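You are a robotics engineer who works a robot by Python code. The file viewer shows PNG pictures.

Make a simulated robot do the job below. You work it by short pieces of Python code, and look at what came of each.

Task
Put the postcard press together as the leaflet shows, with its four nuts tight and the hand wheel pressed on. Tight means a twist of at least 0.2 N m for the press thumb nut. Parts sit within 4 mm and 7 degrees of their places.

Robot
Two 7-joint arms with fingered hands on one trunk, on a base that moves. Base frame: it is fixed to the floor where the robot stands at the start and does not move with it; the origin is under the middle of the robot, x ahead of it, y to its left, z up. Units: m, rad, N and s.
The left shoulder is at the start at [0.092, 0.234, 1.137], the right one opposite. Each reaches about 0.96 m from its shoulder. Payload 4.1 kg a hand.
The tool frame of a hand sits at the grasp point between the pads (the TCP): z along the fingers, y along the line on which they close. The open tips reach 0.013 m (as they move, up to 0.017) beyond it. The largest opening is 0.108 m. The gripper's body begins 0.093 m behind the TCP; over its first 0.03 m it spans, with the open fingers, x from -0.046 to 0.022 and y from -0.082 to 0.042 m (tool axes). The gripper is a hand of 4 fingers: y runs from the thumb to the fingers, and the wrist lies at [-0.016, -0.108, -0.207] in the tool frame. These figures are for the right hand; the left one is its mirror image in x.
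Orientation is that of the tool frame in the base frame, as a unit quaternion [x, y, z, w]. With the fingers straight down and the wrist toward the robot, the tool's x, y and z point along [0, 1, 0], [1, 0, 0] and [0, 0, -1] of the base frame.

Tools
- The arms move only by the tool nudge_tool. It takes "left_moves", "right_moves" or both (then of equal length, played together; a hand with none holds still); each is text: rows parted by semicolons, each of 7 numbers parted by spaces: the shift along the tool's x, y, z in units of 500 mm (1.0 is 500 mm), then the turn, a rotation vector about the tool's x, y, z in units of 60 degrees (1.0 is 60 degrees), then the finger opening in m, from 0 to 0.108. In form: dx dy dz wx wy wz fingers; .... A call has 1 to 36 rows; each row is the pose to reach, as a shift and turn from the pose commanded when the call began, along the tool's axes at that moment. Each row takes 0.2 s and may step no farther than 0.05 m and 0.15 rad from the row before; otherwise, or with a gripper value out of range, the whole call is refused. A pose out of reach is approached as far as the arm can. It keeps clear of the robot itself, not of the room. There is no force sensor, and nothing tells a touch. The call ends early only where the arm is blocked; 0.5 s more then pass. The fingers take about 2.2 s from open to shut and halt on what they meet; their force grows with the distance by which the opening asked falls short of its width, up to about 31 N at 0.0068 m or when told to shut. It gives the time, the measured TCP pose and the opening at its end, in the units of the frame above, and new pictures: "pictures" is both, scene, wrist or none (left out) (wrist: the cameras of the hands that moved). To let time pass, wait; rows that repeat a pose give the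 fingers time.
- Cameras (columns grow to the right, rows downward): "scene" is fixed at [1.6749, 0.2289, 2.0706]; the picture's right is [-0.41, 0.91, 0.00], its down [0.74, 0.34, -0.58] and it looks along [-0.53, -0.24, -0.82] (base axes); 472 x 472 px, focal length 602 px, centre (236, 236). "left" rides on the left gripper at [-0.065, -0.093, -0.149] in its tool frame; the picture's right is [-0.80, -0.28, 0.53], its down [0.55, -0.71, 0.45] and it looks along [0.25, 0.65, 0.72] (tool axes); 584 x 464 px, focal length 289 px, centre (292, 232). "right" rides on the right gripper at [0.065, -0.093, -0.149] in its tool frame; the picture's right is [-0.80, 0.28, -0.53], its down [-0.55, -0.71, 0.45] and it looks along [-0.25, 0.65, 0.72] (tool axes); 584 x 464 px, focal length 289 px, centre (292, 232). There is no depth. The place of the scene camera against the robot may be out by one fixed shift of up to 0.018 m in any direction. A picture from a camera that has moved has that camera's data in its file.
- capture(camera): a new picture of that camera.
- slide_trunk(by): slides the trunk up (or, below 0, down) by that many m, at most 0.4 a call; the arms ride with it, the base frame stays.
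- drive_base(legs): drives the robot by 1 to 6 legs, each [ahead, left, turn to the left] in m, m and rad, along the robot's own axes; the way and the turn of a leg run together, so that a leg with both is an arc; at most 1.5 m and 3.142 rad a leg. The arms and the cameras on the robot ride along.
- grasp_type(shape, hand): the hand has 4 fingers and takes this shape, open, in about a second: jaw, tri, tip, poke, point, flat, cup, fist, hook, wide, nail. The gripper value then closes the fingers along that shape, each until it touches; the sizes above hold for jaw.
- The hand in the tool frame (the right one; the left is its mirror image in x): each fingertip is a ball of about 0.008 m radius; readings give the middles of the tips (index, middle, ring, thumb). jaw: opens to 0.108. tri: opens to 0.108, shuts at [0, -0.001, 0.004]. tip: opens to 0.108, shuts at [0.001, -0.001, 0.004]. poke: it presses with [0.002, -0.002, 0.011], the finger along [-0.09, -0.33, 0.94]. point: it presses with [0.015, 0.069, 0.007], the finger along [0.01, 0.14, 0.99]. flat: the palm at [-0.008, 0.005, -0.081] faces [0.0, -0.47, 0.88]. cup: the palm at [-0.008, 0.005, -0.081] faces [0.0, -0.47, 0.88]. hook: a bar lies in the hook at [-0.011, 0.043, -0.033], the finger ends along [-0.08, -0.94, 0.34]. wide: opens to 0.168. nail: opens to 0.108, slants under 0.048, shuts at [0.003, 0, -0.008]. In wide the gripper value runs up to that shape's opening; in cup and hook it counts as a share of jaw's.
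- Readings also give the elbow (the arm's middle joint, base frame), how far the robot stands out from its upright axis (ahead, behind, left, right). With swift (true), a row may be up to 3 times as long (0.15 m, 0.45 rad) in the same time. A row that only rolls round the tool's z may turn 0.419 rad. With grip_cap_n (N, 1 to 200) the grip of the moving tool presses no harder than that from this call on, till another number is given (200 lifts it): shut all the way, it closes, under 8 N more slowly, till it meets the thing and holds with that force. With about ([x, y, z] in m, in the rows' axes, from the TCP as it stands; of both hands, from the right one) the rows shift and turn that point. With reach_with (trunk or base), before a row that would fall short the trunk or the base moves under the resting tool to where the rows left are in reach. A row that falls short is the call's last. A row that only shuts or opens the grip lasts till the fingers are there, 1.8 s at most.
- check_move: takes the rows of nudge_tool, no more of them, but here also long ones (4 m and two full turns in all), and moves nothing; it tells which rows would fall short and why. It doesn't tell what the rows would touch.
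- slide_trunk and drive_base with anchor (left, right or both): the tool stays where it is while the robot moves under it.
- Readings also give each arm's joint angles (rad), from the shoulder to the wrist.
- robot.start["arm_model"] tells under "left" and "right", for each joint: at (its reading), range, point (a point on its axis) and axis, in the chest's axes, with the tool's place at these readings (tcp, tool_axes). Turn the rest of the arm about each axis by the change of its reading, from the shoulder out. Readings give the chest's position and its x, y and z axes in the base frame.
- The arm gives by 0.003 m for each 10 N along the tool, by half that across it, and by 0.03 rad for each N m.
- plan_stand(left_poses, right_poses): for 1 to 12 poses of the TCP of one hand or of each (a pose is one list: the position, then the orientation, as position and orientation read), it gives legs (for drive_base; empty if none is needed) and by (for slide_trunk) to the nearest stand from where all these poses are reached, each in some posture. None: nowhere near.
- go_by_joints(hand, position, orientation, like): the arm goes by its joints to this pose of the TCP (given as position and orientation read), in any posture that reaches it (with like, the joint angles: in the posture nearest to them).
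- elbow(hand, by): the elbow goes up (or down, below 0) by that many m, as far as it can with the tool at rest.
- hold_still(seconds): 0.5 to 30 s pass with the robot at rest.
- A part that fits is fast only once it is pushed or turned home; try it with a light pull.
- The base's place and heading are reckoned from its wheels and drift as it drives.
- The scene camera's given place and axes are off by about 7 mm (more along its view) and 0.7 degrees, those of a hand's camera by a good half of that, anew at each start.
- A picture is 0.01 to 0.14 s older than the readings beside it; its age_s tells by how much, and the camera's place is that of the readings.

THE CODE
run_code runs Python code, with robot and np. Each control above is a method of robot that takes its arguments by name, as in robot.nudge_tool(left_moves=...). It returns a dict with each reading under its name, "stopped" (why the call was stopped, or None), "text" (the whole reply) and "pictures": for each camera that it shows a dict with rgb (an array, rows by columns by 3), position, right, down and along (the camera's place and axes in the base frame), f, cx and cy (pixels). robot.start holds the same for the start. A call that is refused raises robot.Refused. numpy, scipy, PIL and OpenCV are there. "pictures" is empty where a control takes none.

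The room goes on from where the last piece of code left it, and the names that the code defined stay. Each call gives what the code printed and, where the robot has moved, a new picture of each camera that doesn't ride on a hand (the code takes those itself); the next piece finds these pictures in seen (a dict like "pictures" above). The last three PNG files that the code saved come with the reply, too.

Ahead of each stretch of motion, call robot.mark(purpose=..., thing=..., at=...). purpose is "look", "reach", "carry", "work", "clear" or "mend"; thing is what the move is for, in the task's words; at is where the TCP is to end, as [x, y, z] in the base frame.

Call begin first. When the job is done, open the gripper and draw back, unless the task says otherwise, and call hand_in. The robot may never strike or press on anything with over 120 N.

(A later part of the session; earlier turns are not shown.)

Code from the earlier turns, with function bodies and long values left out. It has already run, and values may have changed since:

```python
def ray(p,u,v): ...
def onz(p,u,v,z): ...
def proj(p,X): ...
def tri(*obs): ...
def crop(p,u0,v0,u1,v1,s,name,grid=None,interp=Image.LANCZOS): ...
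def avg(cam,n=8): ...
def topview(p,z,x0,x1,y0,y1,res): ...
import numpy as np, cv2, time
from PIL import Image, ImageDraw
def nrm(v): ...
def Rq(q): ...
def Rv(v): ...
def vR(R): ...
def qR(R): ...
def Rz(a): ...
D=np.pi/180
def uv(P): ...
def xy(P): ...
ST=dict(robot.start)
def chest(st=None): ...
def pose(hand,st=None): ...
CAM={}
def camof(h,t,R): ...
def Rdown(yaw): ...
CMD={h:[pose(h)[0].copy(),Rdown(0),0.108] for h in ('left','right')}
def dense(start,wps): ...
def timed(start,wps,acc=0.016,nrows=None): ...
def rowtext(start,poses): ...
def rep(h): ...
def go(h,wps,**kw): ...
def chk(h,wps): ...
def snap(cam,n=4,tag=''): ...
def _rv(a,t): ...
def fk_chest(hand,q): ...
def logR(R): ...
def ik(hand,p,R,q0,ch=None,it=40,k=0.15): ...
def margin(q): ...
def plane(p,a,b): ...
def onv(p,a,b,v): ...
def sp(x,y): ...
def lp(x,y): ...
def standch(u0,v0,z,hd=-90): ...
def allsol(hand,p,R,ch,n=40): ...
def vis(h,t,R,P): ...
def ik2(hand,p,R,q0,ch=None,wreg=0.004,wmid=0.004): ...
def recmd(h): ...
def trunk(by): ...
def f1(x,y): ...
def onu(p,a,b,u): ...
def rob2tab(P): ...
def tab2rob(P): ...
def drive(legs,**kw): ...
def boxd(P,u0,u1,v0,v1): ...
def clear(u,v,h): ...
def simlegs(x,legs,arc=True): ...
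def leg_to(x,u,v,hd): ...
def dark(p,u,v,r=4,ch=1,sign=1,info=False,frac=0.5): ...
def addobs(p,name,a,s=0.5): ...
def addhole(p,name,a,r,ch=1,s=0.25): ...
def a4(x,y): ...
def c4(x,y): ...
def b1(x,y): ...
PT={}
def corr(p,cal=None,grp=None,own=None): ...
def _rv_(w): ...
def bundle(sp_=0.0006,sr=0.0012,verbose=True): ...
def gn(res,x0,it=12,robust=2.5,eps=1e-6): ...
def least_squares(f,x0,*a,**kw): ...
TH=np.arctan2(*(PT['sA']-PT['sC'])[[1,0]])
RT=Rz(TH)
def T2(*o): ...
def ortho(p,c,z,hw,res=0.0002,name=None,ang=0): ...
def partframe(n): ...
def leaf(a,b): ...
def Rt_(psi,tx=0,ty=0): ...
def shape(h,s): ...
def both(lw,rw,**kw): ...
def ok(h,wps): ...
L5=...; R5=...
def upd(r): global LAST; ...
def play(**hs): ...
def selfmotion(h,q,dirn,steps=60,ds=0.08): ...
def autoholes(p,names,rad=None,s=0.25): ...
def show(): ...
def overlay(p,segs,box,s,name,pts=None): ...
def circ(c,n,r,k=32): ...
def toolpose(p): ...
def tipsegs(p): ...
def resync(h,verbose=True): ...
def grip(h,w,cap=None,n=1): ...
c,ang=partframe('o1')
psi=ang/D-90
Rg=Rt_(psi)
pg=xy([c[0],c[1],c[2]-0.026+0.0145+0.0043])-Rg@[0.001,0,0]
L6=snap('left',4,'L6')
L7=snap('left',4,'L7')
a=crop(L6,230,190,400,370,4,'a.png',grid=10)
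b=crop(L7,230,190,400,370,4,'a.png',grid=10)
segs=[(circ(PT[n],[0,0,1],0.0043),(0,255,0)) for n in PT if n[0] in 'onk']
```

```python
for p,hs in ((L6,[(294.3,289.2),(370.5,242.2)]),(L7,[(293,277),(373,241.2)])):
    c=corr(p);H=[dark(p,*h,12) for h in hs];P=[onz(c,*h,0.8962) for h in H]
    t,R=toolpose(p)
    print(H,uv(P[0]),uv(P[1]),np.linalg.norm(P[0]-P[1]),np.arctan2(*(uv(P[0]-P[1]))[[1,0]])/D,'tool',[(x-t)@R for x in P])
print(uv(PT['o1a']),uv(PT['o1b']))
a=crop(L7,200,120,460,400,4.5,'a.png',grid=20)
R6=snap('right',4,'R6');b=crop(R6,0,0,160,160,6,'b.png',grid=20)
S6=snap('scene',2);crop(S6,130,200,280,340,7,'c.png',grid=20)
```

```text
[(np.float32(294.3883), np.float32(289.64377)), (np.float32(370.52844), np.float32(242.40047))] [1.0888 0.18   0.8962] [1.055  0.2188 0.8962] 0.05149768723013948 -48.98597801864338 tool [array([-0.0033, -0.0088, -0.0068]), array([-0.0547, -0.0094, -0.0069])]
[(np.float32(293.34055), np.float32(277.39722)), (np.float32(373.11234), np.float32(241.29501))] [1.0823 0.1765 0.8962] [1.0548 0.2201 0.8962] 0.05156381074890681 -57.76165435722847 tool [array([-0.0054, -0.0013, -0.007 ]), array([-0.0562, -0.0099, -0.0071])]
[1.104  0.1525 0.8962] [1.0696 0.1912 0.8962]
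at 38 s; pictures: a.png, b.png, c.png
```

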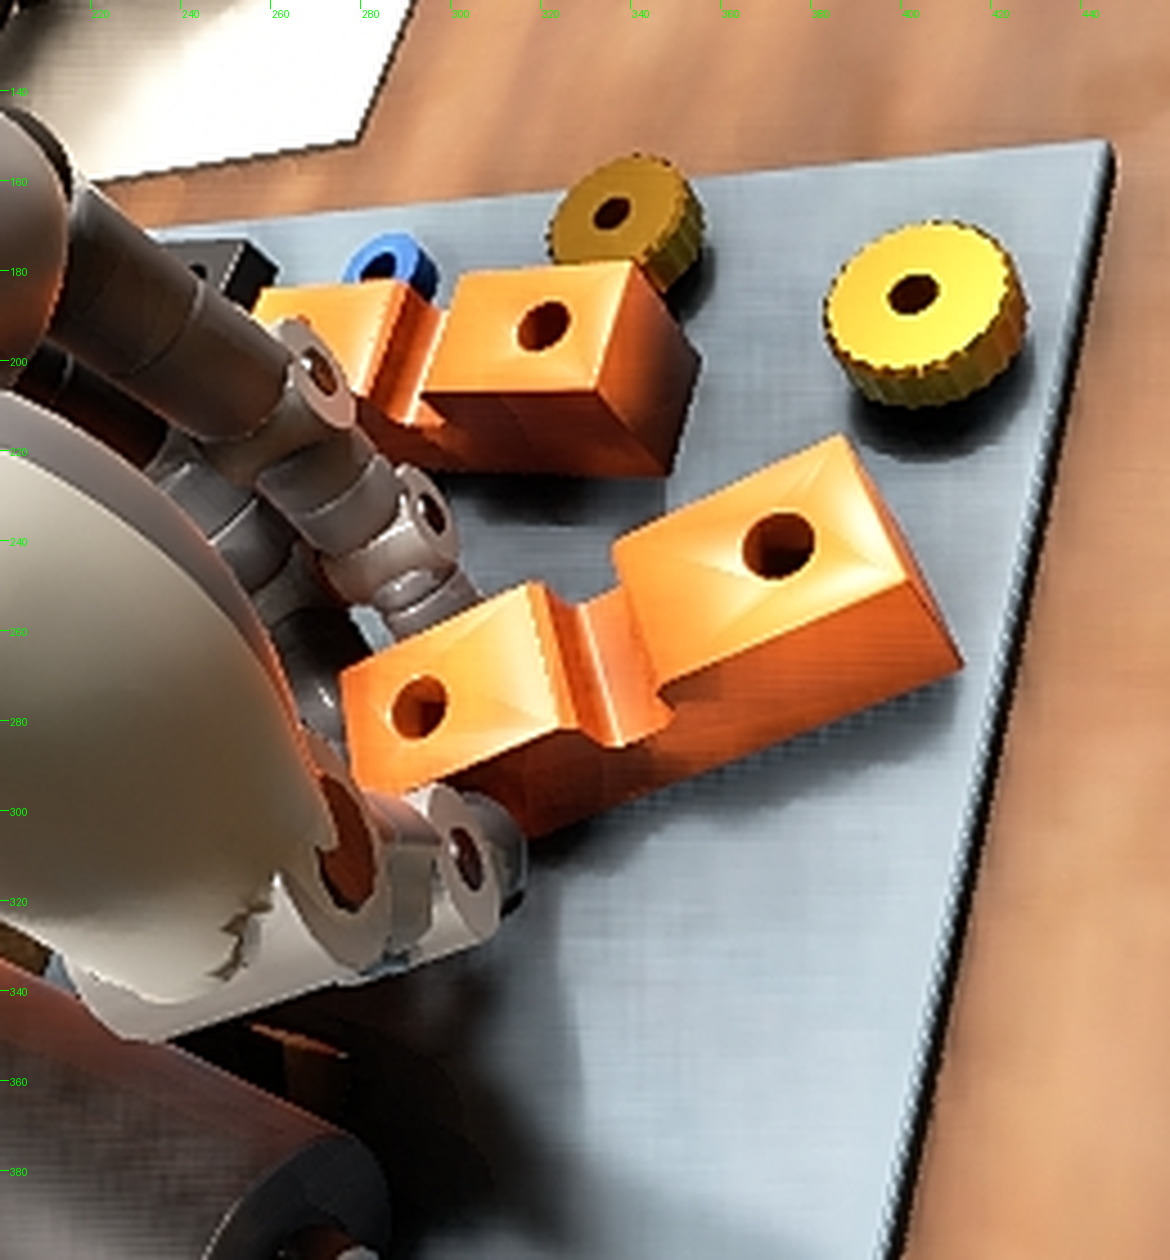

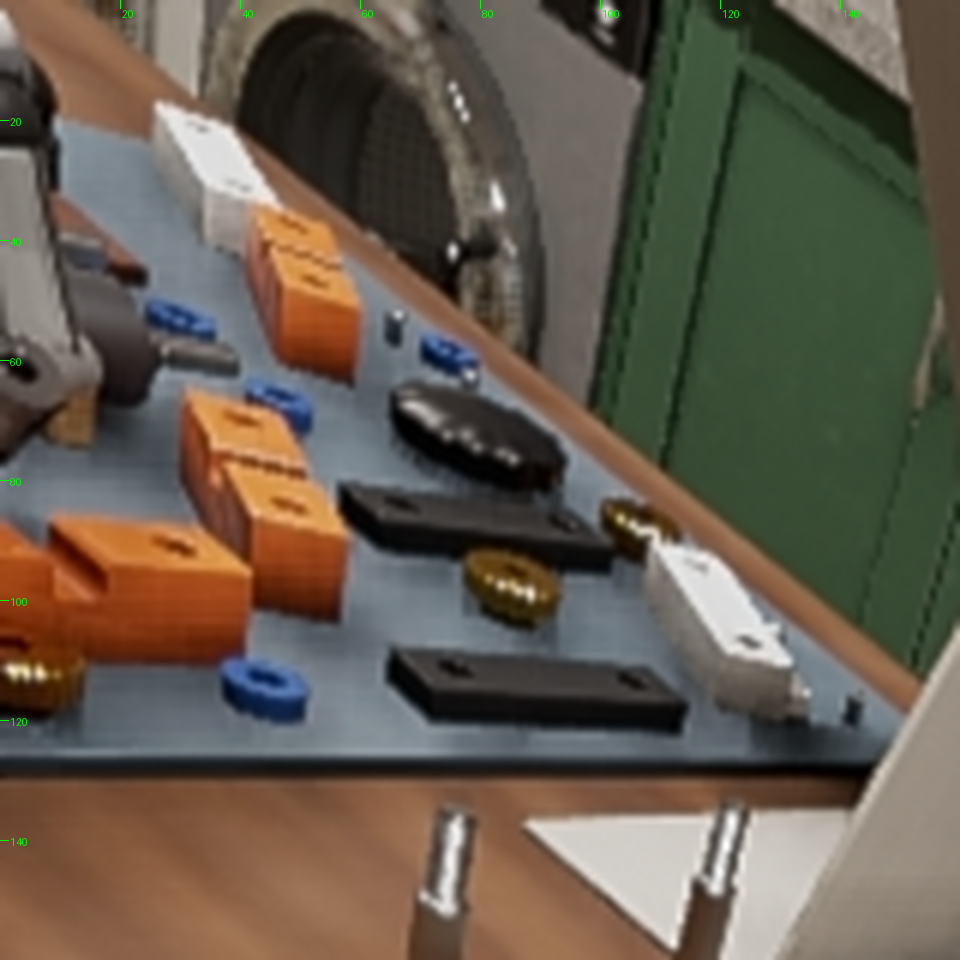

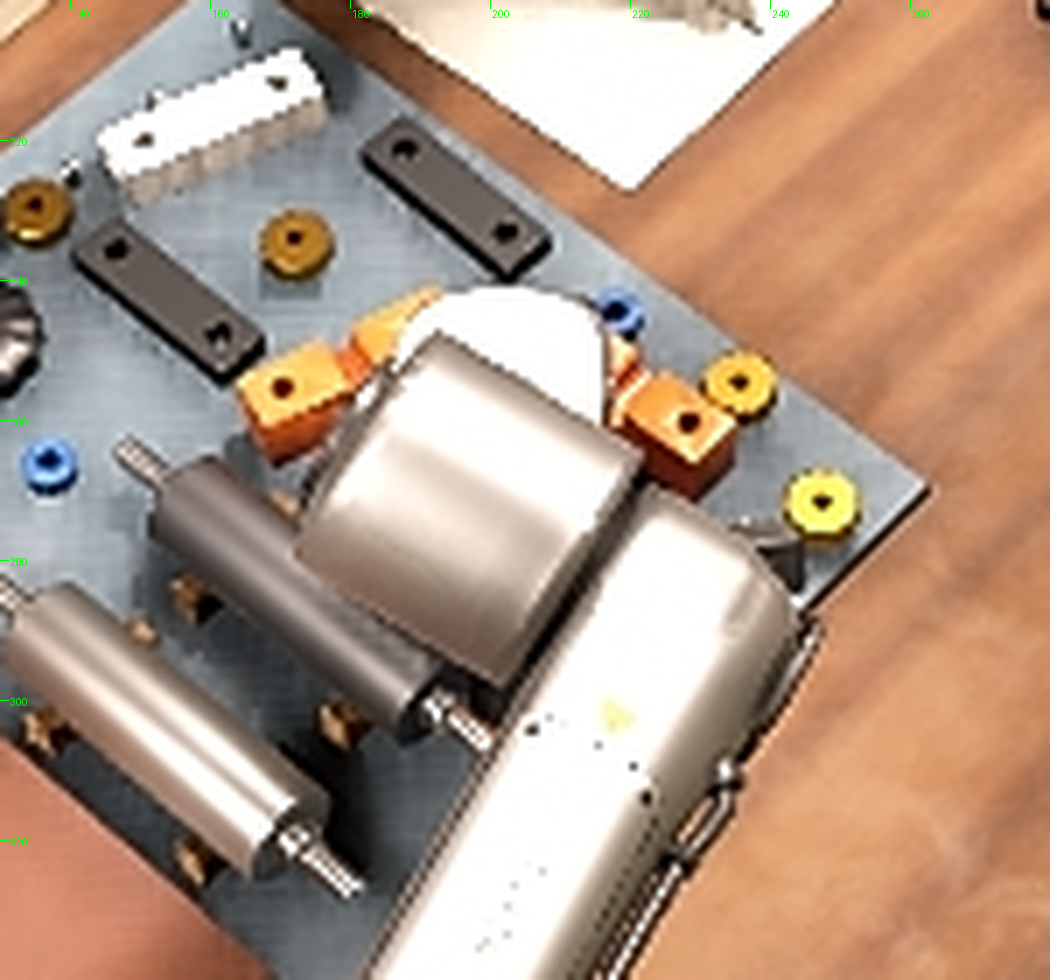

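```python
c7=corr(L7);P=[uv(onz(c7,*dark(L7,*h,12),0.8962)) for h in [(293,277),(373,241.2)]]
c=(P[0]+P[1])/2;psi=np.arctan2(*(P[0]-P[1])[[1,0]])/D-90;print(c,psi)
t,R=resync('left');off=CMD['left'][0]-t
Rg=Rt_(psi); pg=xy([c[0],c[1],0.889])-Rg@[0.001,0,0]+off
robot.mark(purpose='mend',thing='first orange bearing block',at=pg.tolist())
grip('left',0.031)
go('left',[dict(p=CMD['left'][0]+(pg-CMD['left'][0])*0.2,R=Rg,v=0.012,om=0.08,r=0.01),dict(p=pg,v=0.012)])
resync('left')
L8=snap('left',4,'L8')
segs=[(circ(xy(x),[0,0,1],0.0043),(0,255,0)) for x in P]
overlay(L8,segs+tipsegs(L8),(220,190,400,370),5,'a.png')
```

```text
[1.0685 0.1983 0.8962] -147.76165435722828
left cam-derived minus cmd mm [-1.29 -1.03  0.18] mrad [-3.6  2.8  1.7]
left t=38.9 p [ 1.0943 -0.1014  0.8881] uv [1.0858 0.1699 0.8881] err mm [-1.  -2.6 -0.9] rot mrad [-2.7 -0.7  0. ] w 0.0312 q [0.885, 0.923, -1.253, 2.018, 0.792, -0.836, 0.569]
tips [[-0.0097, 0.0233, 0.0052], [0.0104, 0.0228, 0.0039], [0.0274, -0.007, -0.06], [0.002, -0.0243, 0.0035]]
left t=40.3 p [ 1.0861 -0.0699  0.8892] uv [1.0701 0.1984 0.8892] err mm [ 0.3 -1.9  0.4] rot mrad [-10.9   5.4   5.9] w 0.0309 q [0.904, 0.93, -1.292, 2.068, 0.85, -0.796, 0.443]
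left cam-derived minus cmd mm [-0.83 -0.13 -0.35] mrad [-8.   3.   4.5]
at 40 s; pictures: scene, a.png
```

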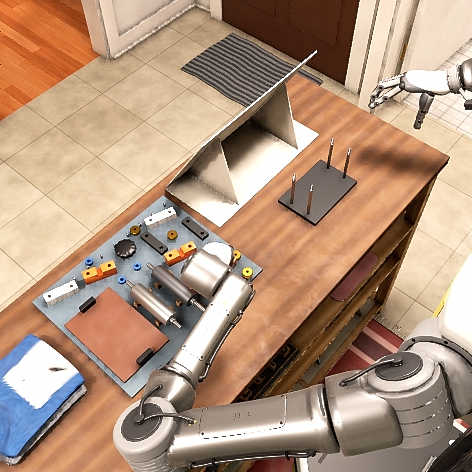

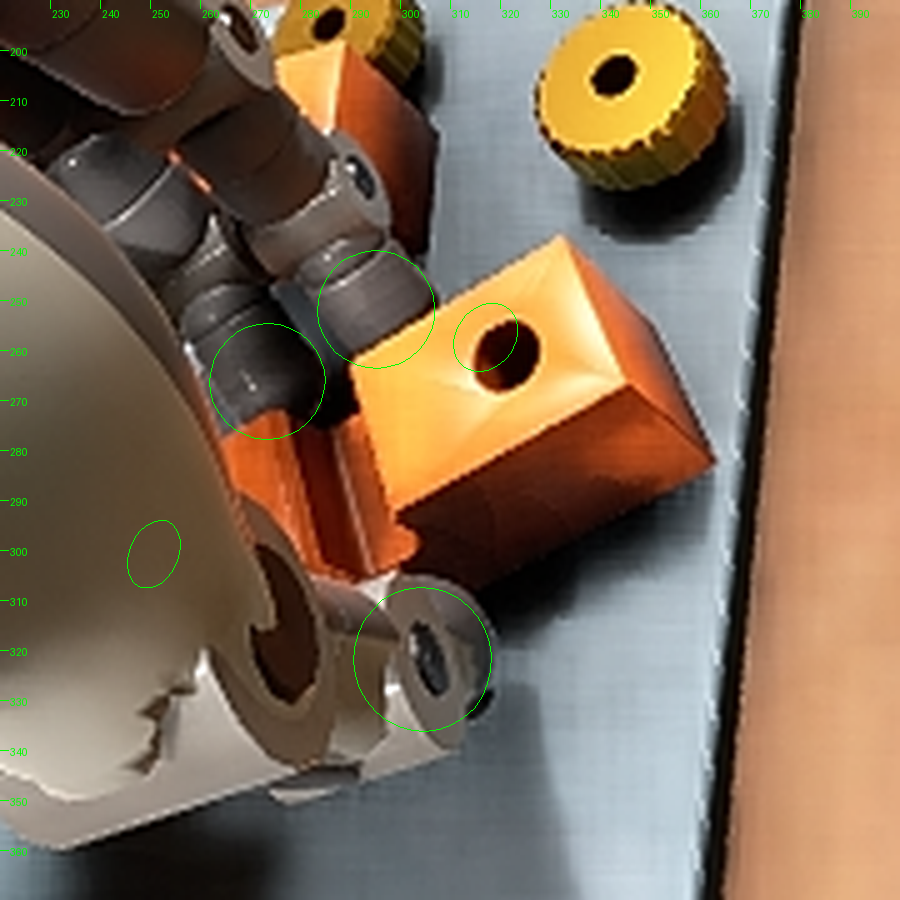

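```python
t,R=resync('right')
CMD['right'][0],CMD['right'][1]=t,R
OBSP=xy([0.478,0.228,0.99]);OBSR=Rt_(-66,-18,15)
rw=[dict(p=xy([0.485,0.23,1.03]),R=Rt_(-66,-18,11),v=0.02,r=0.03),dict(p=OBSP,R=OBSR,v=0.02)]
cCD=uv(PT['sC']+PT['sD'])/2; aCD=np.arctan2(*uv(PT['sD']-PT['sC'])[[1,0]])/D
p0=uv(CMD['left'][0])
lw=[dict(p=xy([p0[0],p0[1],0.95]),v=0.025,r=0.03),dict(p=xy([0.87,0.2,1.045]),R=Rt_(-168),r=0.08),dict(p=xy([cCD[0],cCD[1]-0.003,1.045]),R=Rt_(aCD-90),r=0.025),dict(p=xy([cCD[0],cCD[1]-0.003,1.018]),v=0.015)]
if ok('right',rw) and ok('left',lw):
    grip('left',0.0,12)
    L9=snap('left',4,'L9')
    robot.mark(purpose='carry',thing='first orange bearing block',at=xy([cCD[0],cCD[1],0.91]).tolist())
    play(left=timed(CMD['left'],lw),right=timed(CMD['right'],rw))
    resync('left');resync('right');print(ST['left_fingertips'])
    La=snap('left',6,'La');Ra=snap('right',6,'Ra')
    crop(La,200,180,440,420,5.5,'a.png',grid=10);crop(Ra,0,0,330,330,4,'b.png',grid=20)
```

```text
right cam-derived minus cmd mm [ -3.64  11.09 -12.57] mrad [39.5 -1.7 -9. ]
6 rows; every row is in reach
right fingertips at the last pose, as now bent (base frame): [[0.537, 0.044, 1.007], [0.519, 0.039, 1.003], [0.501, 0.035, 1.002], [0.502, 0.155, 0.966]]
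16 rows; every row is in reach
left fingertips at the last pose, as now bent (base frame): [[0.632, 0.048, 1.012], [0.627, 0.03, 1.014], [0.652, 0.006, 1.078], [0.674, 0.026, 1.015]]
left t=41.4 p [ 1.0864 -0.0702  0.8892] uv [1.0705 0.1982 0.8892] err mm [ 0.6 -2.2  0.4] rot mrad [-6.5  4.7  5.9] w 0.0178 q [0.904, 0.932, -1.292, 2.068, 0.852, -0.794, 0.443]
tips [[-0.0082, 0.0148, 0.0042], [0.01, 0.0164, 0.0034], [0.0272, -0.0076, -0.0608], [0.0008, -0.0181, 0.0032]]
left t=46.0 p [0.6514 0.0332 1.0154] uv [0.6234 0.1918 1.0154] err mm [-1.8 -4.4 -2.6] rot mrad [1.6 1.2 9.6] w 0.0146 q [1.587, -0.075, -1.292, 1.047, 1.63, -0.883, -0.209]
right t=46.0 p [0.5206 0.099  0.9869] uv [0.4805 0.2236 0.9869] err mm [ 1.3 -4.9 -3.1] rot mrad [-14.6   8.4 -11.8] w 0.1079 q [1.312, 1.773, -2.155, 1.85, 0.703, 0.45, 0.948]
left cam-derived minus cmd mm [-0.58 -4.36 -1.73] mrad [1.7 3.  6.3]
right cam-derived minus cmd mm [ 2.82 -4.6  -3.52] mrad [-16.4   3.7 -11.6]
[[-0.0088, 0.0127, 0.0039], [0.0101, 0.0135, 0.0044], [0.0265, -0.004, -0.0706], [0.0006, -0.0125, 0.0016]]
at 46 s; pictures: scene, a.png, b.png
```

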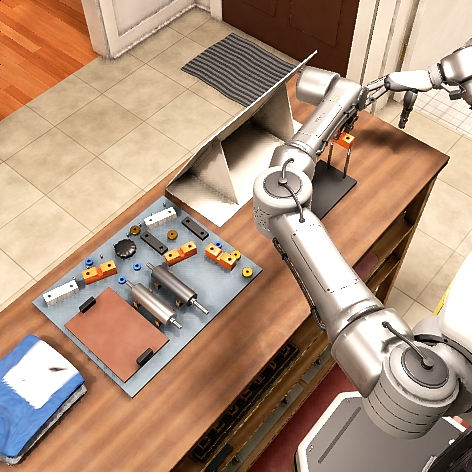

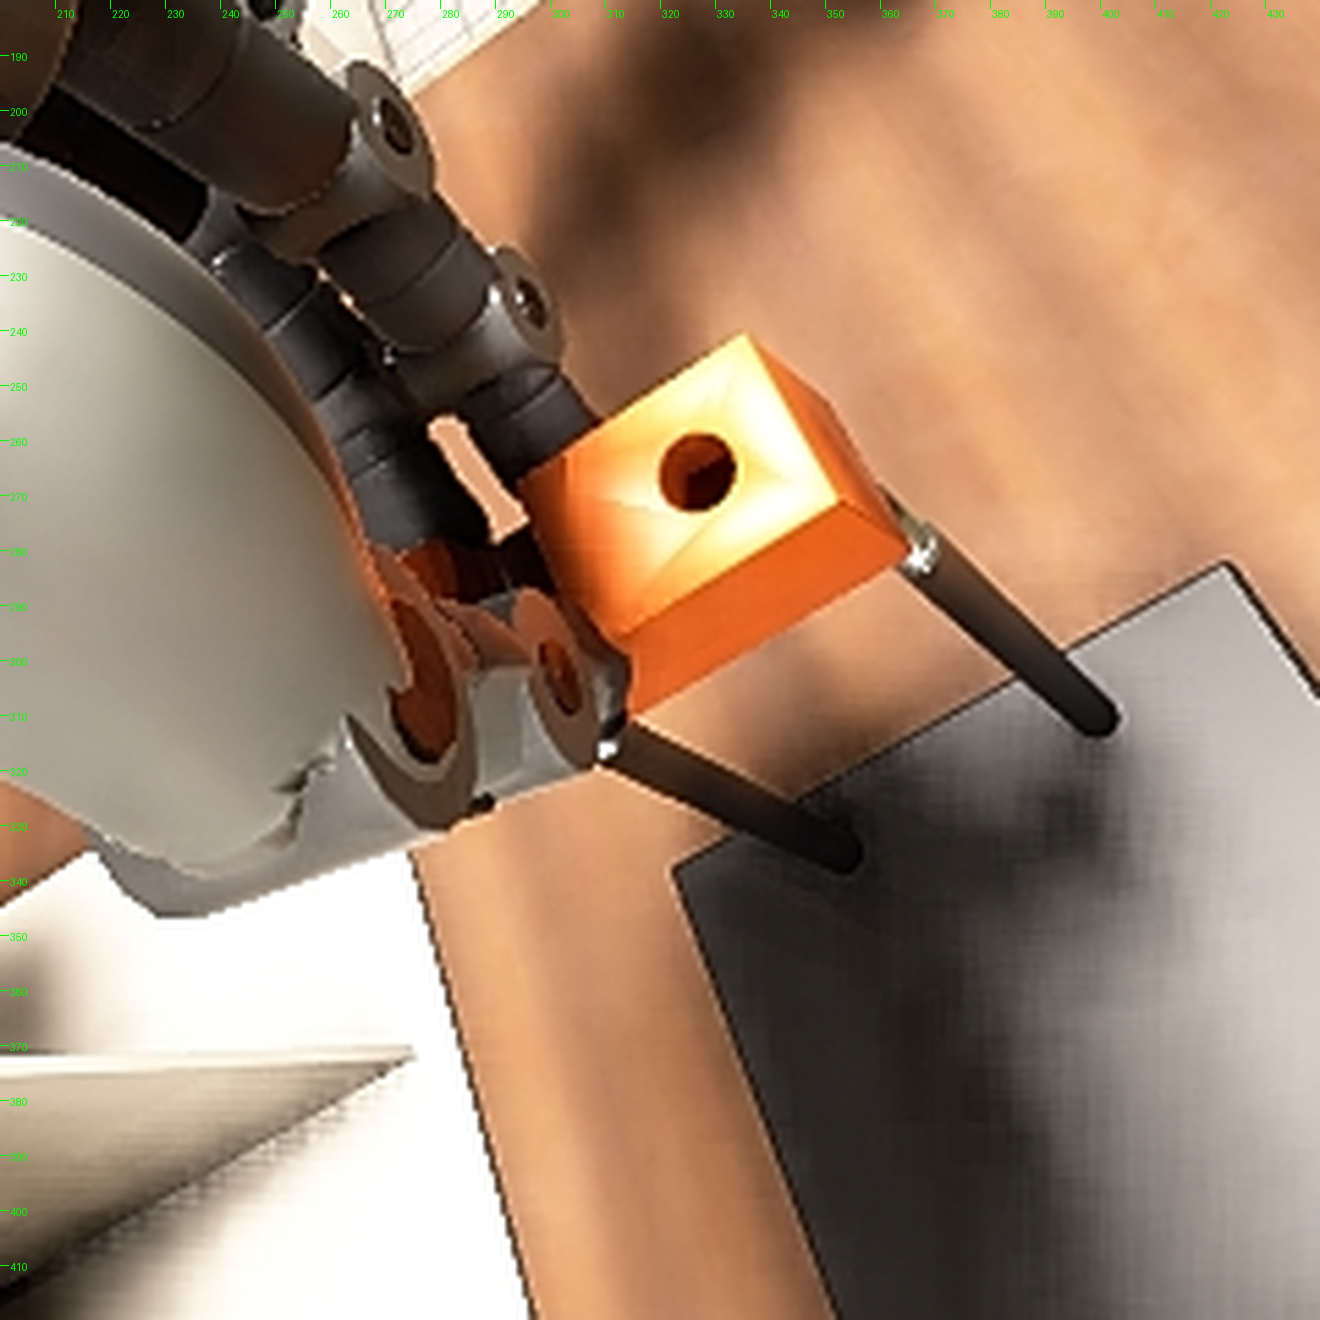

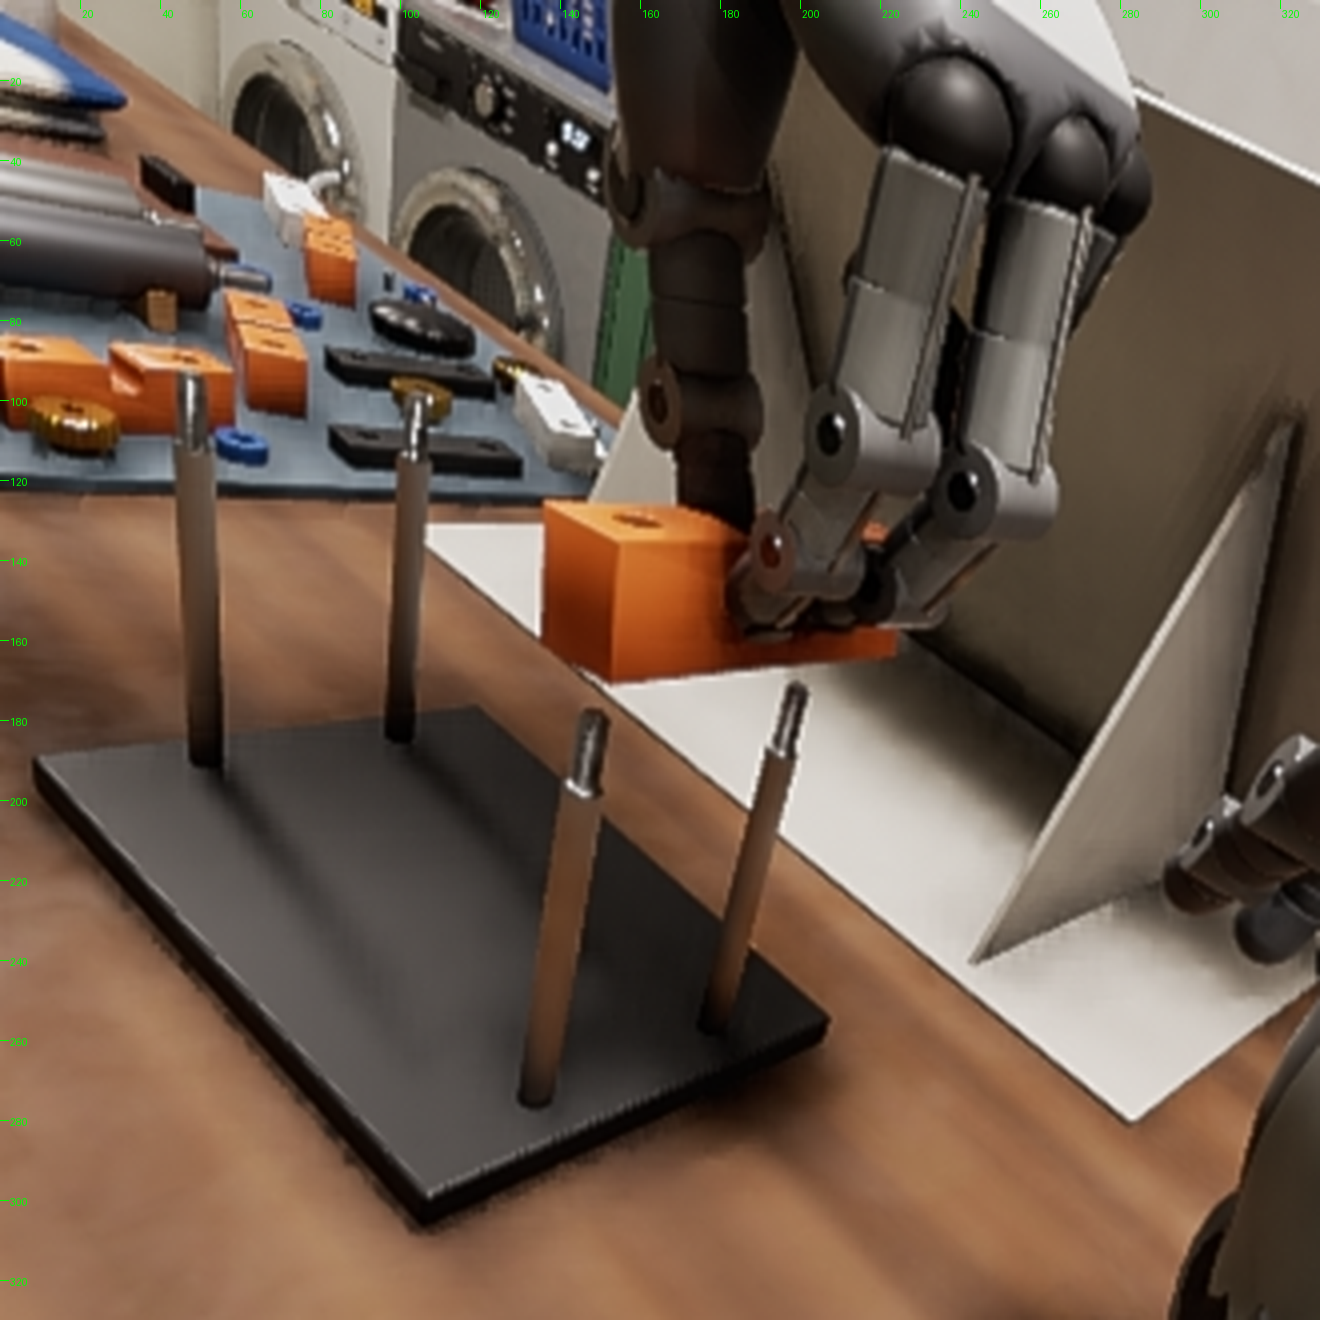

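```python
class Obj:
    def __init__(s,name,t,R,sig,boxes=(),cyls=(),circs=(),lines=(),occl=None):
        s.name=name;s.t=np.array(t,float);s.R=np.array(R,float);s.sig=np.array(sig,float);s.boxes=list(boxes);s.cyls=list(cyls);s.circs=list(circs);s.lines=list(lines);s.occl=list(occl if occl is not None else boxes)
        s.skip=None
    def W(s,P): return np.array(P)@s.R.T+s.t
    def samples(s,cw,step=0.0015):
        c=(cw-s.t)@s.R;P=[];T=[]
        def line(a,b,m=0.0015):
            a=np.array(a,float);b=np.array(b,float);L=np.linalg.norm(b-a)
            if L<2*m: return
            for x in np.linspace(m,L-m,max(2,int((L-2*m)/step)+1)): P.append(a+(b-a)*x/L);T.append((b-a)/L)
        for lo,hi in s.boxes:
            B=np.array([lo,hi],float)
            for ax in range(3):
                i,j=[k for k in range(3) if k!=ax]
                for si in(0,1):
                    for sj in(0,1):
                        a=np.zeros(3);a[i]=B[si,i];a[j]=B[sj,j];b=a.copy();a[ax]=B[0,ax];b[ax]=B[1,ax]
                        d=nrm(c-(a+b)/2);fi=d[i]*(2*si-1);fj=d[j]*(2*sj-1)
                        if max(fi,fj)>0.05 and not(0<min(fi,fj)<0.06): line(a,b)
        for a,b,r in s.cyls:
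            a=np.array(a,float);b=np.array(b,float);u=nrm(b-a);d=(c-a)-((c-a)@u)*u;L=np.linalg.norm(d);d/=L;w=np.cross(u,d);k=r/L
            for sg in(-1,1):
                o=r*(k*d+sg*np.sqrt(1-k*k)*w);line(a+o,b+o)
        for cc,n,r,mode in s.circs:
            n=nrm(n);d=nrm(c-np.array(cc));f=d@n
            Q=circ(cc,n,r,max(16,int(2*np.pi*r/step*1.3)))
            for a,b in zip(Q[:-1],Q[1:]):
                m=np.array(cc)+nrm((a+b)/2-cc)*r
                if (f>0.25) or (mode=='rim' and (m-cc)@d>0.2*r): P.append(m);T.append(nrm(b-a))
        for a,b in s.lines: line(a,b)
        P=np.array(P).reshape(-1,3);T=np.array(T).reshape(-1,3)
        if s.skip is not None and len(P): k=~s.skip(P);P=P[k];T=T[k]
        return P,T
def hitbox(o,P,lo,hi,grow):
    lo=np.array(lo)-grow;hi=np.array(hi)+grow;d=P-o
    with np.errstate(all='ignore'): t1=(lo-o)/d;t2=(hi-o)/d
    a=np.minimum(t1,t2).max(1);b=np.maximum(t1,t2).min(1)
    return (a<b)&(a<1-0.0005/np.linalg.norm(d,axis=1))&(b>0)
def hitsph(o,P,C,Rr):
    d=P-o;L=np.linalg.norm(d,axis=1);d=d/L[:,None];out=np.zeros(len(P),bool)
    for c,r in zip(C,Rr):
        t=np.clip(d@(c-o),0,L);out|=np.linalg.norm(o+d*t[:,None]-c,axis=1)<r
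    return out
def handsph(h,st,t,R):
    T=np.array(st[h+'_fingertips']);sx=1 if h=='right' else -1;C=[];Rr=[]
    def chain(pts,rs):
        for i in range(len(pts)-1):
            for f in np.linspace(0,1,6): C.append(np.array(pts[i])*(1-f)+np.array(pts[i+1])*f);Rr.append(rs[i]*(1-f)+rs[i+1]*f)
    for i in range(3):
        x,y,z=T[i];x0=sx*(0.012,-0.012,-0.035)[i]
        if z>-0.03: chain([T[i],(x,y+.012,-.008),(x,y*.6+.031,-.028),(x0,.036,-.095)],[.0095,.011,.0125,.0135])
        else: chain([T[i],(x0,.02,-.05),(x0,.036,-.095)],[.011,.013,.013])
    x,y,z=T[3];chain([T[3],(x,y-.01,-.018),(x,y*.6-.026,-.045),(-sx*.002,-.052,-.085),(-sx*.005,-.058,-.11)],[.0095,.0115,.0145,.024,.028])
    chain([(-sx*.012,0.01,-.12),(-sx*.012,-.05,-.15)],[.04,.04])
    return np.array(C)@R.T+t,np.array(Rr)
def search(img,x,n,L):
    g=np.arange(-L-1,L+1.001,0.25);tt=np.stack([-n[:,1],n[:,0]],1);prof=0
    for k in(-1,0,1):
        X=x[:,None,:]+g[None,:,None]*n[:,None,:]+k*0.8*tt[:,None,:]-0.5
        prof=prof+cv2.remap(img,X[...,0].astype(np.float32),X[...,1].astype(np.float32),cv2.INTER_CUBIC,borderMode=cv2.BORDER_REPLICATE)/3
    G=np.linalg.norm(prof[:,4:]-prof[:,:-4],axis=2);gg=g[2:-2]
    S=G*np.exp(-0.5*(gg/(L*1.0))**2);loc=np.zeros_like(G,bool);loc[:,1:-1]=(G[:,1:-1]>=G[:,:-2])&(G[:,1:-1]>G[:,2:])
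    S=np.where(loc,S,0);i=np.clip(S.argmax(1),1,len(gg)-2);k=np.arange(len(x))
    a,b,c=G[k,i-1],G[k,i],G[k,i+1];den=a-2*b+c
    d=gg[i]+0.25*np.where(den<-1e-6,0.5*(a-c)/np.minimum(den,-1e-6),0)
    return d,np.where(S.max(1)>0,b,0)
def tools_at(p):
    out={}
    for h in('left','right'):
        out[h]=p['tools'][h] if 'tools' in p else pose(h,p['st'])
    if p['cam']!='scene': out[p['cam']]=toolpose(p)
    return out
def fit(pics,objs,ranges=(4,3,2,2,1.5,1.5),sc=(0.001,0.002),pts=(),ming=14,others=(),verbose=True,sg=0.5):
    """edge fit of object poses (priors obj.sig, table axes) and each picture's own camera shift. pts: (pic,obj,local point,pixel,sigma)"""
    imgs=[p['rgb'].astype(np.float32) for p in pics];no=len(objs);npx=len(pics)
    T0=[(o.t.copy(),o.R.copy()) for o in objs]
    x=np.zeros(6*(no+npx));sig=np.concatenate([o.sig for o in objs]+[np.array([sc[0]]*3+[sc[1]]*3)*(0.1 if p['cam']=='scene' else 1) for p in pics])
    def setx(x):
        for i,o in enumerate(objs): o.t=T0[i][0]+RT@x[6*i:6*i+3];o.R=_rv_(RT@x[6*i+3:6*i+6])@T0[i][1]
        return [corr(p,own=x[6*(no+j):6*(no+j)+6]) for j,p in enumerate(pics)]
    hs=[[handsph(h,p['st'],*tl) for h,tl in tools_at(p).items()] for p in pics]
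    for L in ranges:
        cams=setx(x);M=[]
        for j,(p,c) in enumerate(zip(pics,cams)):
            for i,o in enumerate(objs):
                if L==0 or p['cam'] in getattr(o,'notin',()): continue
                P,T=o.samples(c['position'])
                if not len(P): continue
                Pw=o.W(P);k=((Pw-c['position'])@c['along']>0.02)
                for o2 in list(objs)+list(others):
                    for lo,hi in o2.occl: k&=~hitbox((c['position']-o2.t)@o2.R,(Pw-o2.t)@o2.R,lo,hi,-0.0004 if o2 is o else 0.0012)
                for C,Rr in hs[j]: k&=~hitsph(c['position'],Pw,C,Rr)
                a=proj(c,Pw).reshape(-1,2);b=proj(c,o.W(P+T*1e-3)).reshape(-1,2)-a;ln=np.linalg.norm(b,axis=1)
                k&=(a[:,0]>4)&(a[:,1]>4)&(a[:,0]<p['rgb'].shape[1]-4)&(a[:,1]<p['rgb'].shape[0]-4)&(ln>0.2)
                if not k.any(): continue
                P,a,b,ln=P[k],a[k],b[k],ln[k];n=np.stack([-b[:,1],b[:,0]],1)/ln[:,None]
                d,g=search(imgs[j],a,n,L);k=g>ming
                if k.any(): M.append((j,i,P[k],n[k],a[k]+d[k,None]*n[k],np.minimum(1,g[k]/40)**.5/sg))
        def res(x):
            cams=setx(x);out=[((proj(cams[j],objs[i].W(P)).reshape(-1,2)-e)*n).sum(1)*w for j,i,P,n,e,w in M]
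            for p,o,P,e,s in pts: out.append((proj(cams[[q is p for q in pics].index(True)],o.W(P))-e)/s)
            return np.concatenate(out) if out else np.zeros(0)
        ne=sum(len(m[2]) for m in M)
        for it in range(4):
            r=res(x);J=np.stack([(res(x+1e-6*e)-r)/1e-6 for e in np.eye(len(x))],1)
            w=1/np.sqrt(1+(r/max(1.0,L*0.7))**2);w[ne:]=1
            A=np.vstack([J*w[:,None],np.diag(1/sig)]);x=x+np.linalg.lstsq(A,np.concatenate([-r*w,-x/sig]),rcond=None)[0]
    cams=setx(x);sd=np.sqrt(np.diag(np.linalg.inv(A.T@A)))
    for j,p in enumerate(pics): p['own']=x[6*(no+j):6*(no+j)+6].copy();p['M']=[]
    for j,i,P,n,e,w in M:
        rr=((proj(cams[j],objs[i].W(P)).reshape(-1,2)-e)*n).sum(1);pics[j]['M'].append((objs[i],P,e,rr))
        if verbose: print('  ',pics[j]['tag'],objs[i].name,len(P),'med|r| %.2f'%np.median(np.abs(rr)),'in %.2f'%(np.abs(rr)<.6).mean(),end=';')
    if verbose:
        print()
        for i,o in enumerate(objs): print('  ',o.name,'t',uv(o.t),'moved',(x[6*i:6*i+6]*1000).round(1),'sd',(sd[6*i:6*i+6]*1000).round(1))
        for p in pics: print('   own',p['tag'],(p['own']*1000).round(1))
def showfit(p,objs,box,s,name):
    c=corr(p);pts=[]
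    for o in objs:
        P,T=o.samples(c['position'],0.001)
        if len(P): pts.append((proj(c,o.W(P)),(0,255,255)))
    im=crop(p,*box,s,name,grid=10);d=ImageDraw.Draw(im)
    for q,col in pts:
        for a in (q.reshape(-1,2)-box[:2])*s: d.point([tuple(a),(a[0]+1,a[1]),(a[0],a[1]+1),(a[0]+1,a[1]+1)],fill=col)
    for o,P,e,rr in p.get('M',[]):
        for a,r_ in zip((e-box[:2])*s,rr):
            if abs(r_)>0.6: d.ellipse([a[0]-1.5,a[1]-1.5,a[0]+1.5,a[1]+1.5],fill=(255,0,255))
    im.save(name);return im
SU,SV=0.0776,0.0259
def mkbase():
    c=(PT['sA']+PT['sB']+PT['sC']+PT['sD'])/4;a=np.arctan2(*(PT['sA']-PT['sC'])[[1,0]])
    o=Obj('base',c-[0,0,0.110],Rz(a),[.002,.002,.0003,1e-5,1e-5,.01],cyls=[((x,y,.008),(x,y,.092),.004) for x in(-SU,SU) for y in(-SV,SV)],occl=[])
    return o
BASE=mkbase()
def mkblock(t,R,sig=(.01,.01,.01,.3,.3,.3),L=.038,Wd=.011,H=.026,name='block',slot=True,rh=.00425):
    o=Obj(name,t,R,sig,boxes=[((-L,-Wd,0),(L,Wd,H))],circs=[((x,0,H),(0,0,1),rh,'top') for x in(-SV,SV)])
    if slot: o.skip=lambda P:(np.abs(P[:,0])<.0075)&(P[:,2]>H-.002)
    return o
# block size from the picture where it stood on the mat
c6=corr(L6);Pa=onz(c6,294.39,289.64,.8962);Pb=onz(c6,370.53,242.40,.8962)
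blk=mkblock((Pa+Pb)/2-[0,0,.026],Rz(np.arctan2(*(Pa-Pb)[[1,0]])),(.003,.003,.003,1e-4,1e-4,.05))
fit([L6],[blk],sc=(1e-5,1e-5))
o,P,e,rr=L6['M'][0]
showfit(L6,[blk],(265,205,420,325),8,'a.png')
```

```text
L6 block 203 med|r| 0.21 in 0.80;
   block t [1.0717 0.1986 0.8692] moved [-0.2 -0.8 -1.   0.  -0.  -2.9] sd [0.1 0.1 0.2 0.1 0.1 1.4]
   own L6 [ 0.  0.  0. -0.  0. -0.]
at 46 s; pictures: a.png
```

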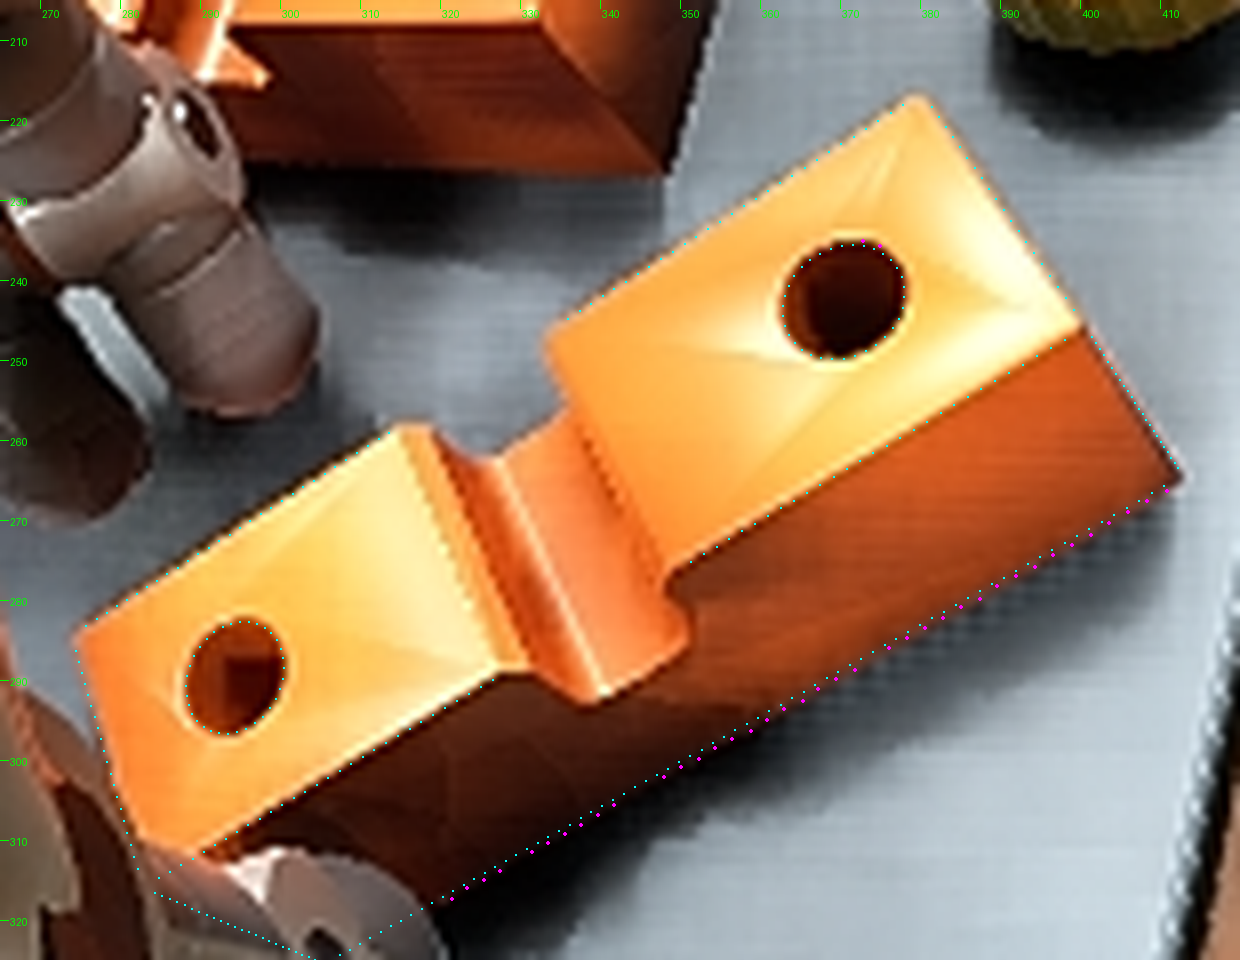

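```python
for H in (.0265,.027,.0275,.028):
    b=mkblock((Pa+Pb)/2-[0,0,H],Rz(np.arctan2(*(Pa-Pb)[[1,0]])),(.003,.003,.003,1e-4,1e-4,.05),H=H,rh=.0044)
    fit([L6],[b],sc=(1e-5,1e-5),verbose=False);rr=L6['M'][0][3];print(H,np.mean(np.minimum(np.abs(rr),1)).round(3),uv(b.t)[2]+H)
HB=0.027
def snap2(n=6,tag=''):
    tl={h:recmd(h) for h in CMD};a=snap('left',n,'L'+tag);b=snap('right',n,'R'+tag);a['tools']=tl;b['tools']=tl;return a,b
La['tools']=Ra['tools']={h:recmd(h) for h in CMD}
t,R=toolpose(La)
blk=mkblock(t-[0,0,.019],Rz(TH-np.pi/2),H=HB,rh=.0044)
la=lambda x,y:np.array([200+x/5.5,180+y/5.5]);ra=lambda x,y:np.array([x/4,y/4])
pts=[(La,blk,(-.038,-.011,HB),la(746,333),1),(La,blk,(-.038,.011,HB),la(838,499),1),(La,blk,(-.038,.011,0),la(911,548),1),(La,blk,(-SV,0,HB),la(698,472),1),
(Ra,blk,(-.038,.011,HB),ra(545,501),1),(Ra,blk,(-.038,-.011,HB),ra(618,541),1),(Ra,blk,(-.038,-.011,0),ra(611,683),1),(Ra,blk,(.038,-.011,0),ra(896,657),1),
(Ra,BASE,(-SU,SV,.11),ra(595,716),1),(Ra,BASE,(-SU,-SV,.11),ra(796,687),1),(Ra,BASE,(SU,SV,.11),ra(190,376),1),(Ra,BASE,(SU,-SV,.11),ra(421,397),1)]
fit([La,Ra],[BASE,blk],ranges=(0,0,3,2,1.5,1.5),pts=pts)
def relrep(o,zl=(0,),side=-1,H=None):
    Rrel=BASE.R.T@o.R
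    for z in zl:
        q=(o.W([[-SV,0,z],[SV,0,z]])-BASE.t)@BASE.R; print('  z_local',z,'holes minus studs mm',[((a-[side*SU,np.sign(a[1])*SV,0.11])*1000).round(2).tolist() for a in q])
    print('  part up axis in base (deg)',(Rrel[:,2][:2]/D).round(2))
relrep(blk,(0,HB))
a=showfit(La,[BASE,blk],(280,230,430,350),6,'a.png');b=showfit(Ra,[BASE,blk],(110,110,240,290),6,'b.png')
```

```text
0.0265 0.196 0.8950633701780445
0.027 0.121 0.894930683271414
0.0275 0.101 0.8947146628606631
0.028 0.155 0.8945241552601663
   La base 205 med|r| 0.16 in 1.00;   La block 154 med|r| 0.11 in 0.94;   Ra base 398 med|r| 0.20 in 0.94;   Ra block 152 med|r| 0.22 in 0.96;
   base t [0.7    0.2002 0.8738] moved [-1.7  0.9 -0.1 -0.   0.   1. ] sd [0.7 0.7 0.3 0.  0.  1.7]
   block t [0.6251 0.1922 0.9938] moved [  1.6   0.   -3.5   9.7 150.9  -6.7] sd [0.7 0.7 0.5 2.1 3.1 2.6]
   own La [ 1.9 -0.7  2.4  0.6 -0.  -1.3]
   own Ra [-1.6  0.3 -1.   1.  -0.3  0.6]
  z_local 0 holes minus studs mm [[2.88, -8.18, 10.25], [2.6, -8.18, 9.78]]
  z_local 0.027 holes minus studs mm [[6.94, -8.45, 36.94], [6.66, -8.45, 36.47]]
  part up axis in base (deg) [ 8.61 -0.57]
at 46 s; pictures: a.png, b.png
```

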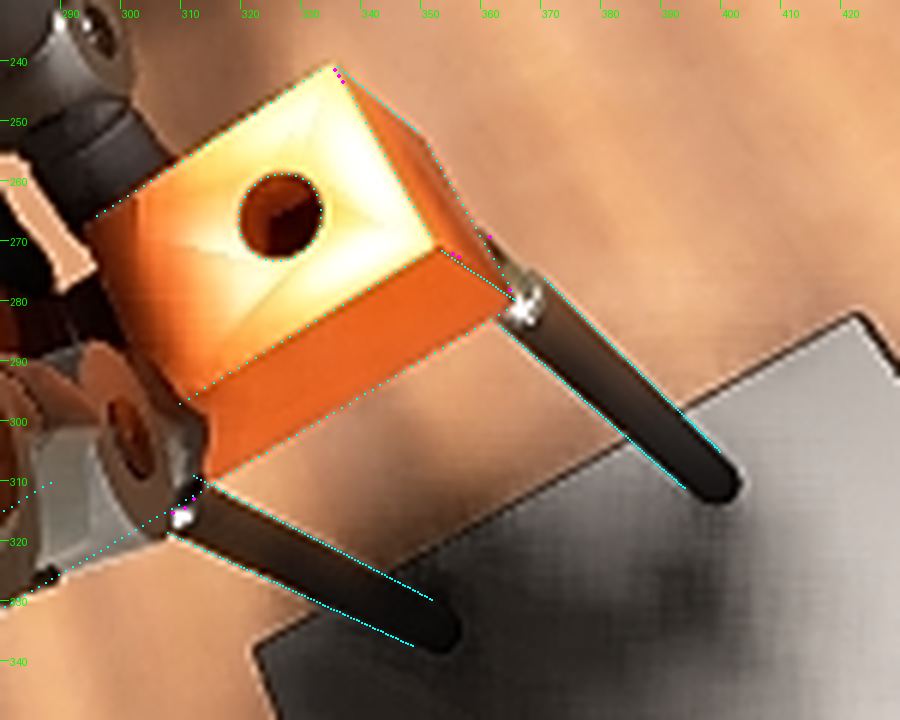

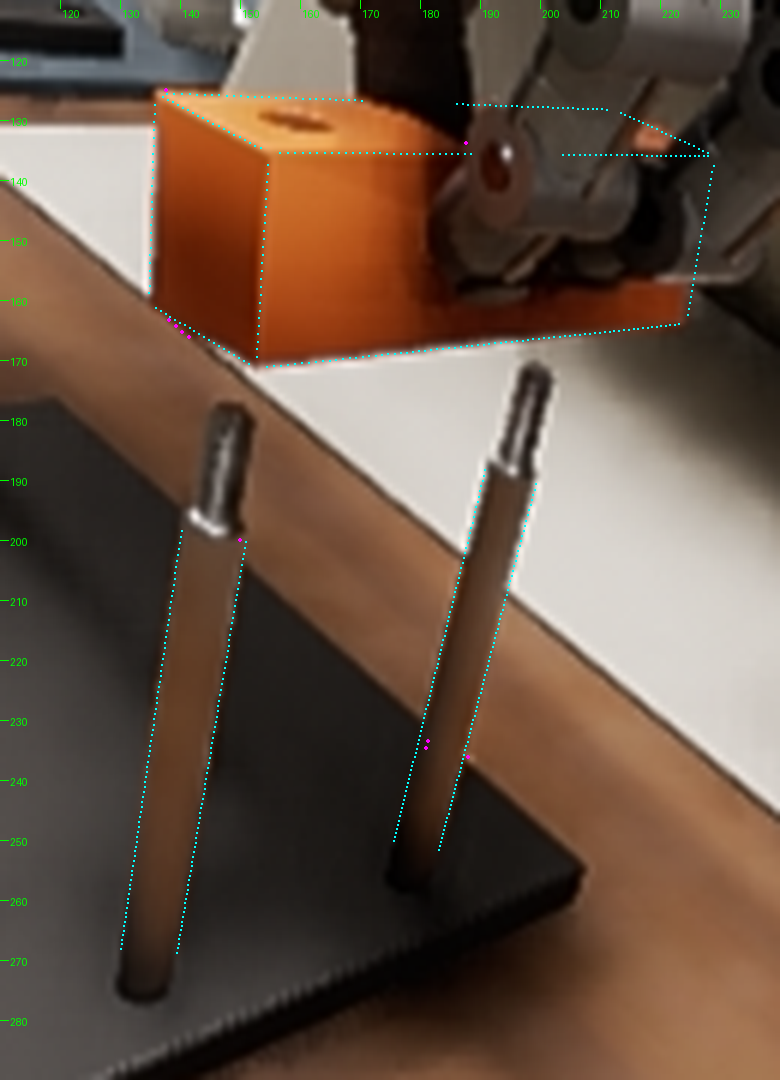

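```python
HB=0.0273
def retrim(h,k=0.6):
    t,R=recmd(h); CMD[h][1]=Rv(k*vR(R@CMD[h][1].T))@CMD[h][1]; CMD[h][0]=t
def target2(o,side,z):
    """pose of a two-hole part, upright on the studs of one side, its underside z above the base's top"""
    Rn=BASE.R@Rz(np.pi/2); 
    if Rn[:,0]@o.R[:,0]<0: Rn=BASE.R@Rz(-np.pi/2)
    return BASE.W([side*SU,0,z]),Rn
def corrected(h,o,tt,Rn):
    dR=Rn@o.R.T
    return dR@(CMD[h][0]-o.t)+tt,dR@CMD[h][1]
def ride(o,h,before):
    """move the model of a held part along with the hand's measured motion"""
    t,R=recmd(h);dR=R@before[1].T;o.t=dR@(o.t-before[0])+t;o.R=dR@o.R
def servo(h,o,tt,Rn,v=0.012,pre=None,**kw):
    b=recmd(h);p,R=corrected(h,o,tt,Rn)
    wps=[dict(p=p,R=R,v=v,om=0.07)]
    if pre is not None: wps=[dict(p=p+pre,R=R,v=v,om=0.07,r=0.003),dict(p=p,v=v)]
    go(h,wps,**kw);ride(o,h,b)
def measure(o,side,tag,zl=None,box=None,others=(),objs=(),ranges=(3,2,1.5,1.5,1.2),show=True):
    a,b=snap2(6,tag);o.sig=np.array([.003]*3+[.05]*3)
    fit([a,b],[BASE,o]+list(objs),ranges=ranges,others=others)
    relrep(o,zl or (0,o.boxes[0][1][2]),side)
    if show: view2(a,b,[BASE,o]+list(objs),o.W([0,0,0]))
    return a,b
def view2(a,b,objs,X,hw=(75,62),name='a.png'):
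    ims=[]
    for p,w in ((a,hw[0]),(b,hw[1])):
        q=proj(corr(p),X).astype(int);ims.append(np.array(showfit(p,objs,(q[0]-w,q[1]-w,q[0]+w,q[1]+w),720/(2*w),'tmp.png').resize((720,720))))
    import os;os.remove('tmp.png')
    Image.fromarray(np.hstack(ims)).save(name)
retrim('left')
blk2=mkblock(blk.t,blk.R,H=HB,rh=.0044);blk=blk2
BASE.cyls=[((x,y,.008),(x,y,.092),.0039) for x in(-SU,SU) for y in(-SV,SV)]
servo('left',blk,*target2(blk,-1,0.1135))
print(ST['left_fingertips'])
La,Ra=measure(blk,-1,'b')
```

```text
left t=47.2 p [0.6479 0.0427 1.0114] uv [0.6177 0.2002 1.0114] err mm [ 0.2 -0.4  2.1] rot mrad [-2.1  1.3 -2.6] w 0.0139 q [1.707, -0.182, -1.384, 0.876, 1.763, -0.962, -0.248]
[[-0.0088, 0.0127, 0.0039], [0.0101, 0.0135, 0.0044], [0.0265, -0.004, -0.0706], [0.0006, -0.0125, 0.0016]]
   Lb base 149 med|r| 0.08 in 0.91;   Lb block 153 med|r| 0.12 in 0.93;   Rb base 401 med|r| 0.16 in 0.98;   Rb block 161 med|r| 0.20 in 0.95;
   base t [0.7    0.2007 0.8738] moved [ 0.   0.5  0.  -0.  -0.  -0.6] sd [0.7 0.7 0.3 0.  0.  1.7]
   block t [0.6233 0.201  0.9877] moved [-0.2 -0.9 -1.5 -7.1  9.1  2.9] sd [0.7 0.7 0.7 2.4 3.1 2.8]
   own Lb [ 1.3 -1.1  1.3  0.6  1.3  0.2]
   own Rb [-1.3  1.1 -1.2  0.4 -0.2 -0. ]
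  z_local 0 holes minus studs mm [[0.96, 0.05, 3.74], [0.88, 0.05, 4.23]]
  z_local 0.0273 holes minus studs mm [[1.21, 0.31, 31.04], [1.14, 0.31, 31.53]]
  part up axis in base (deg) [0.54 0.54]
at 47 s; pictures: scene, a.png
```

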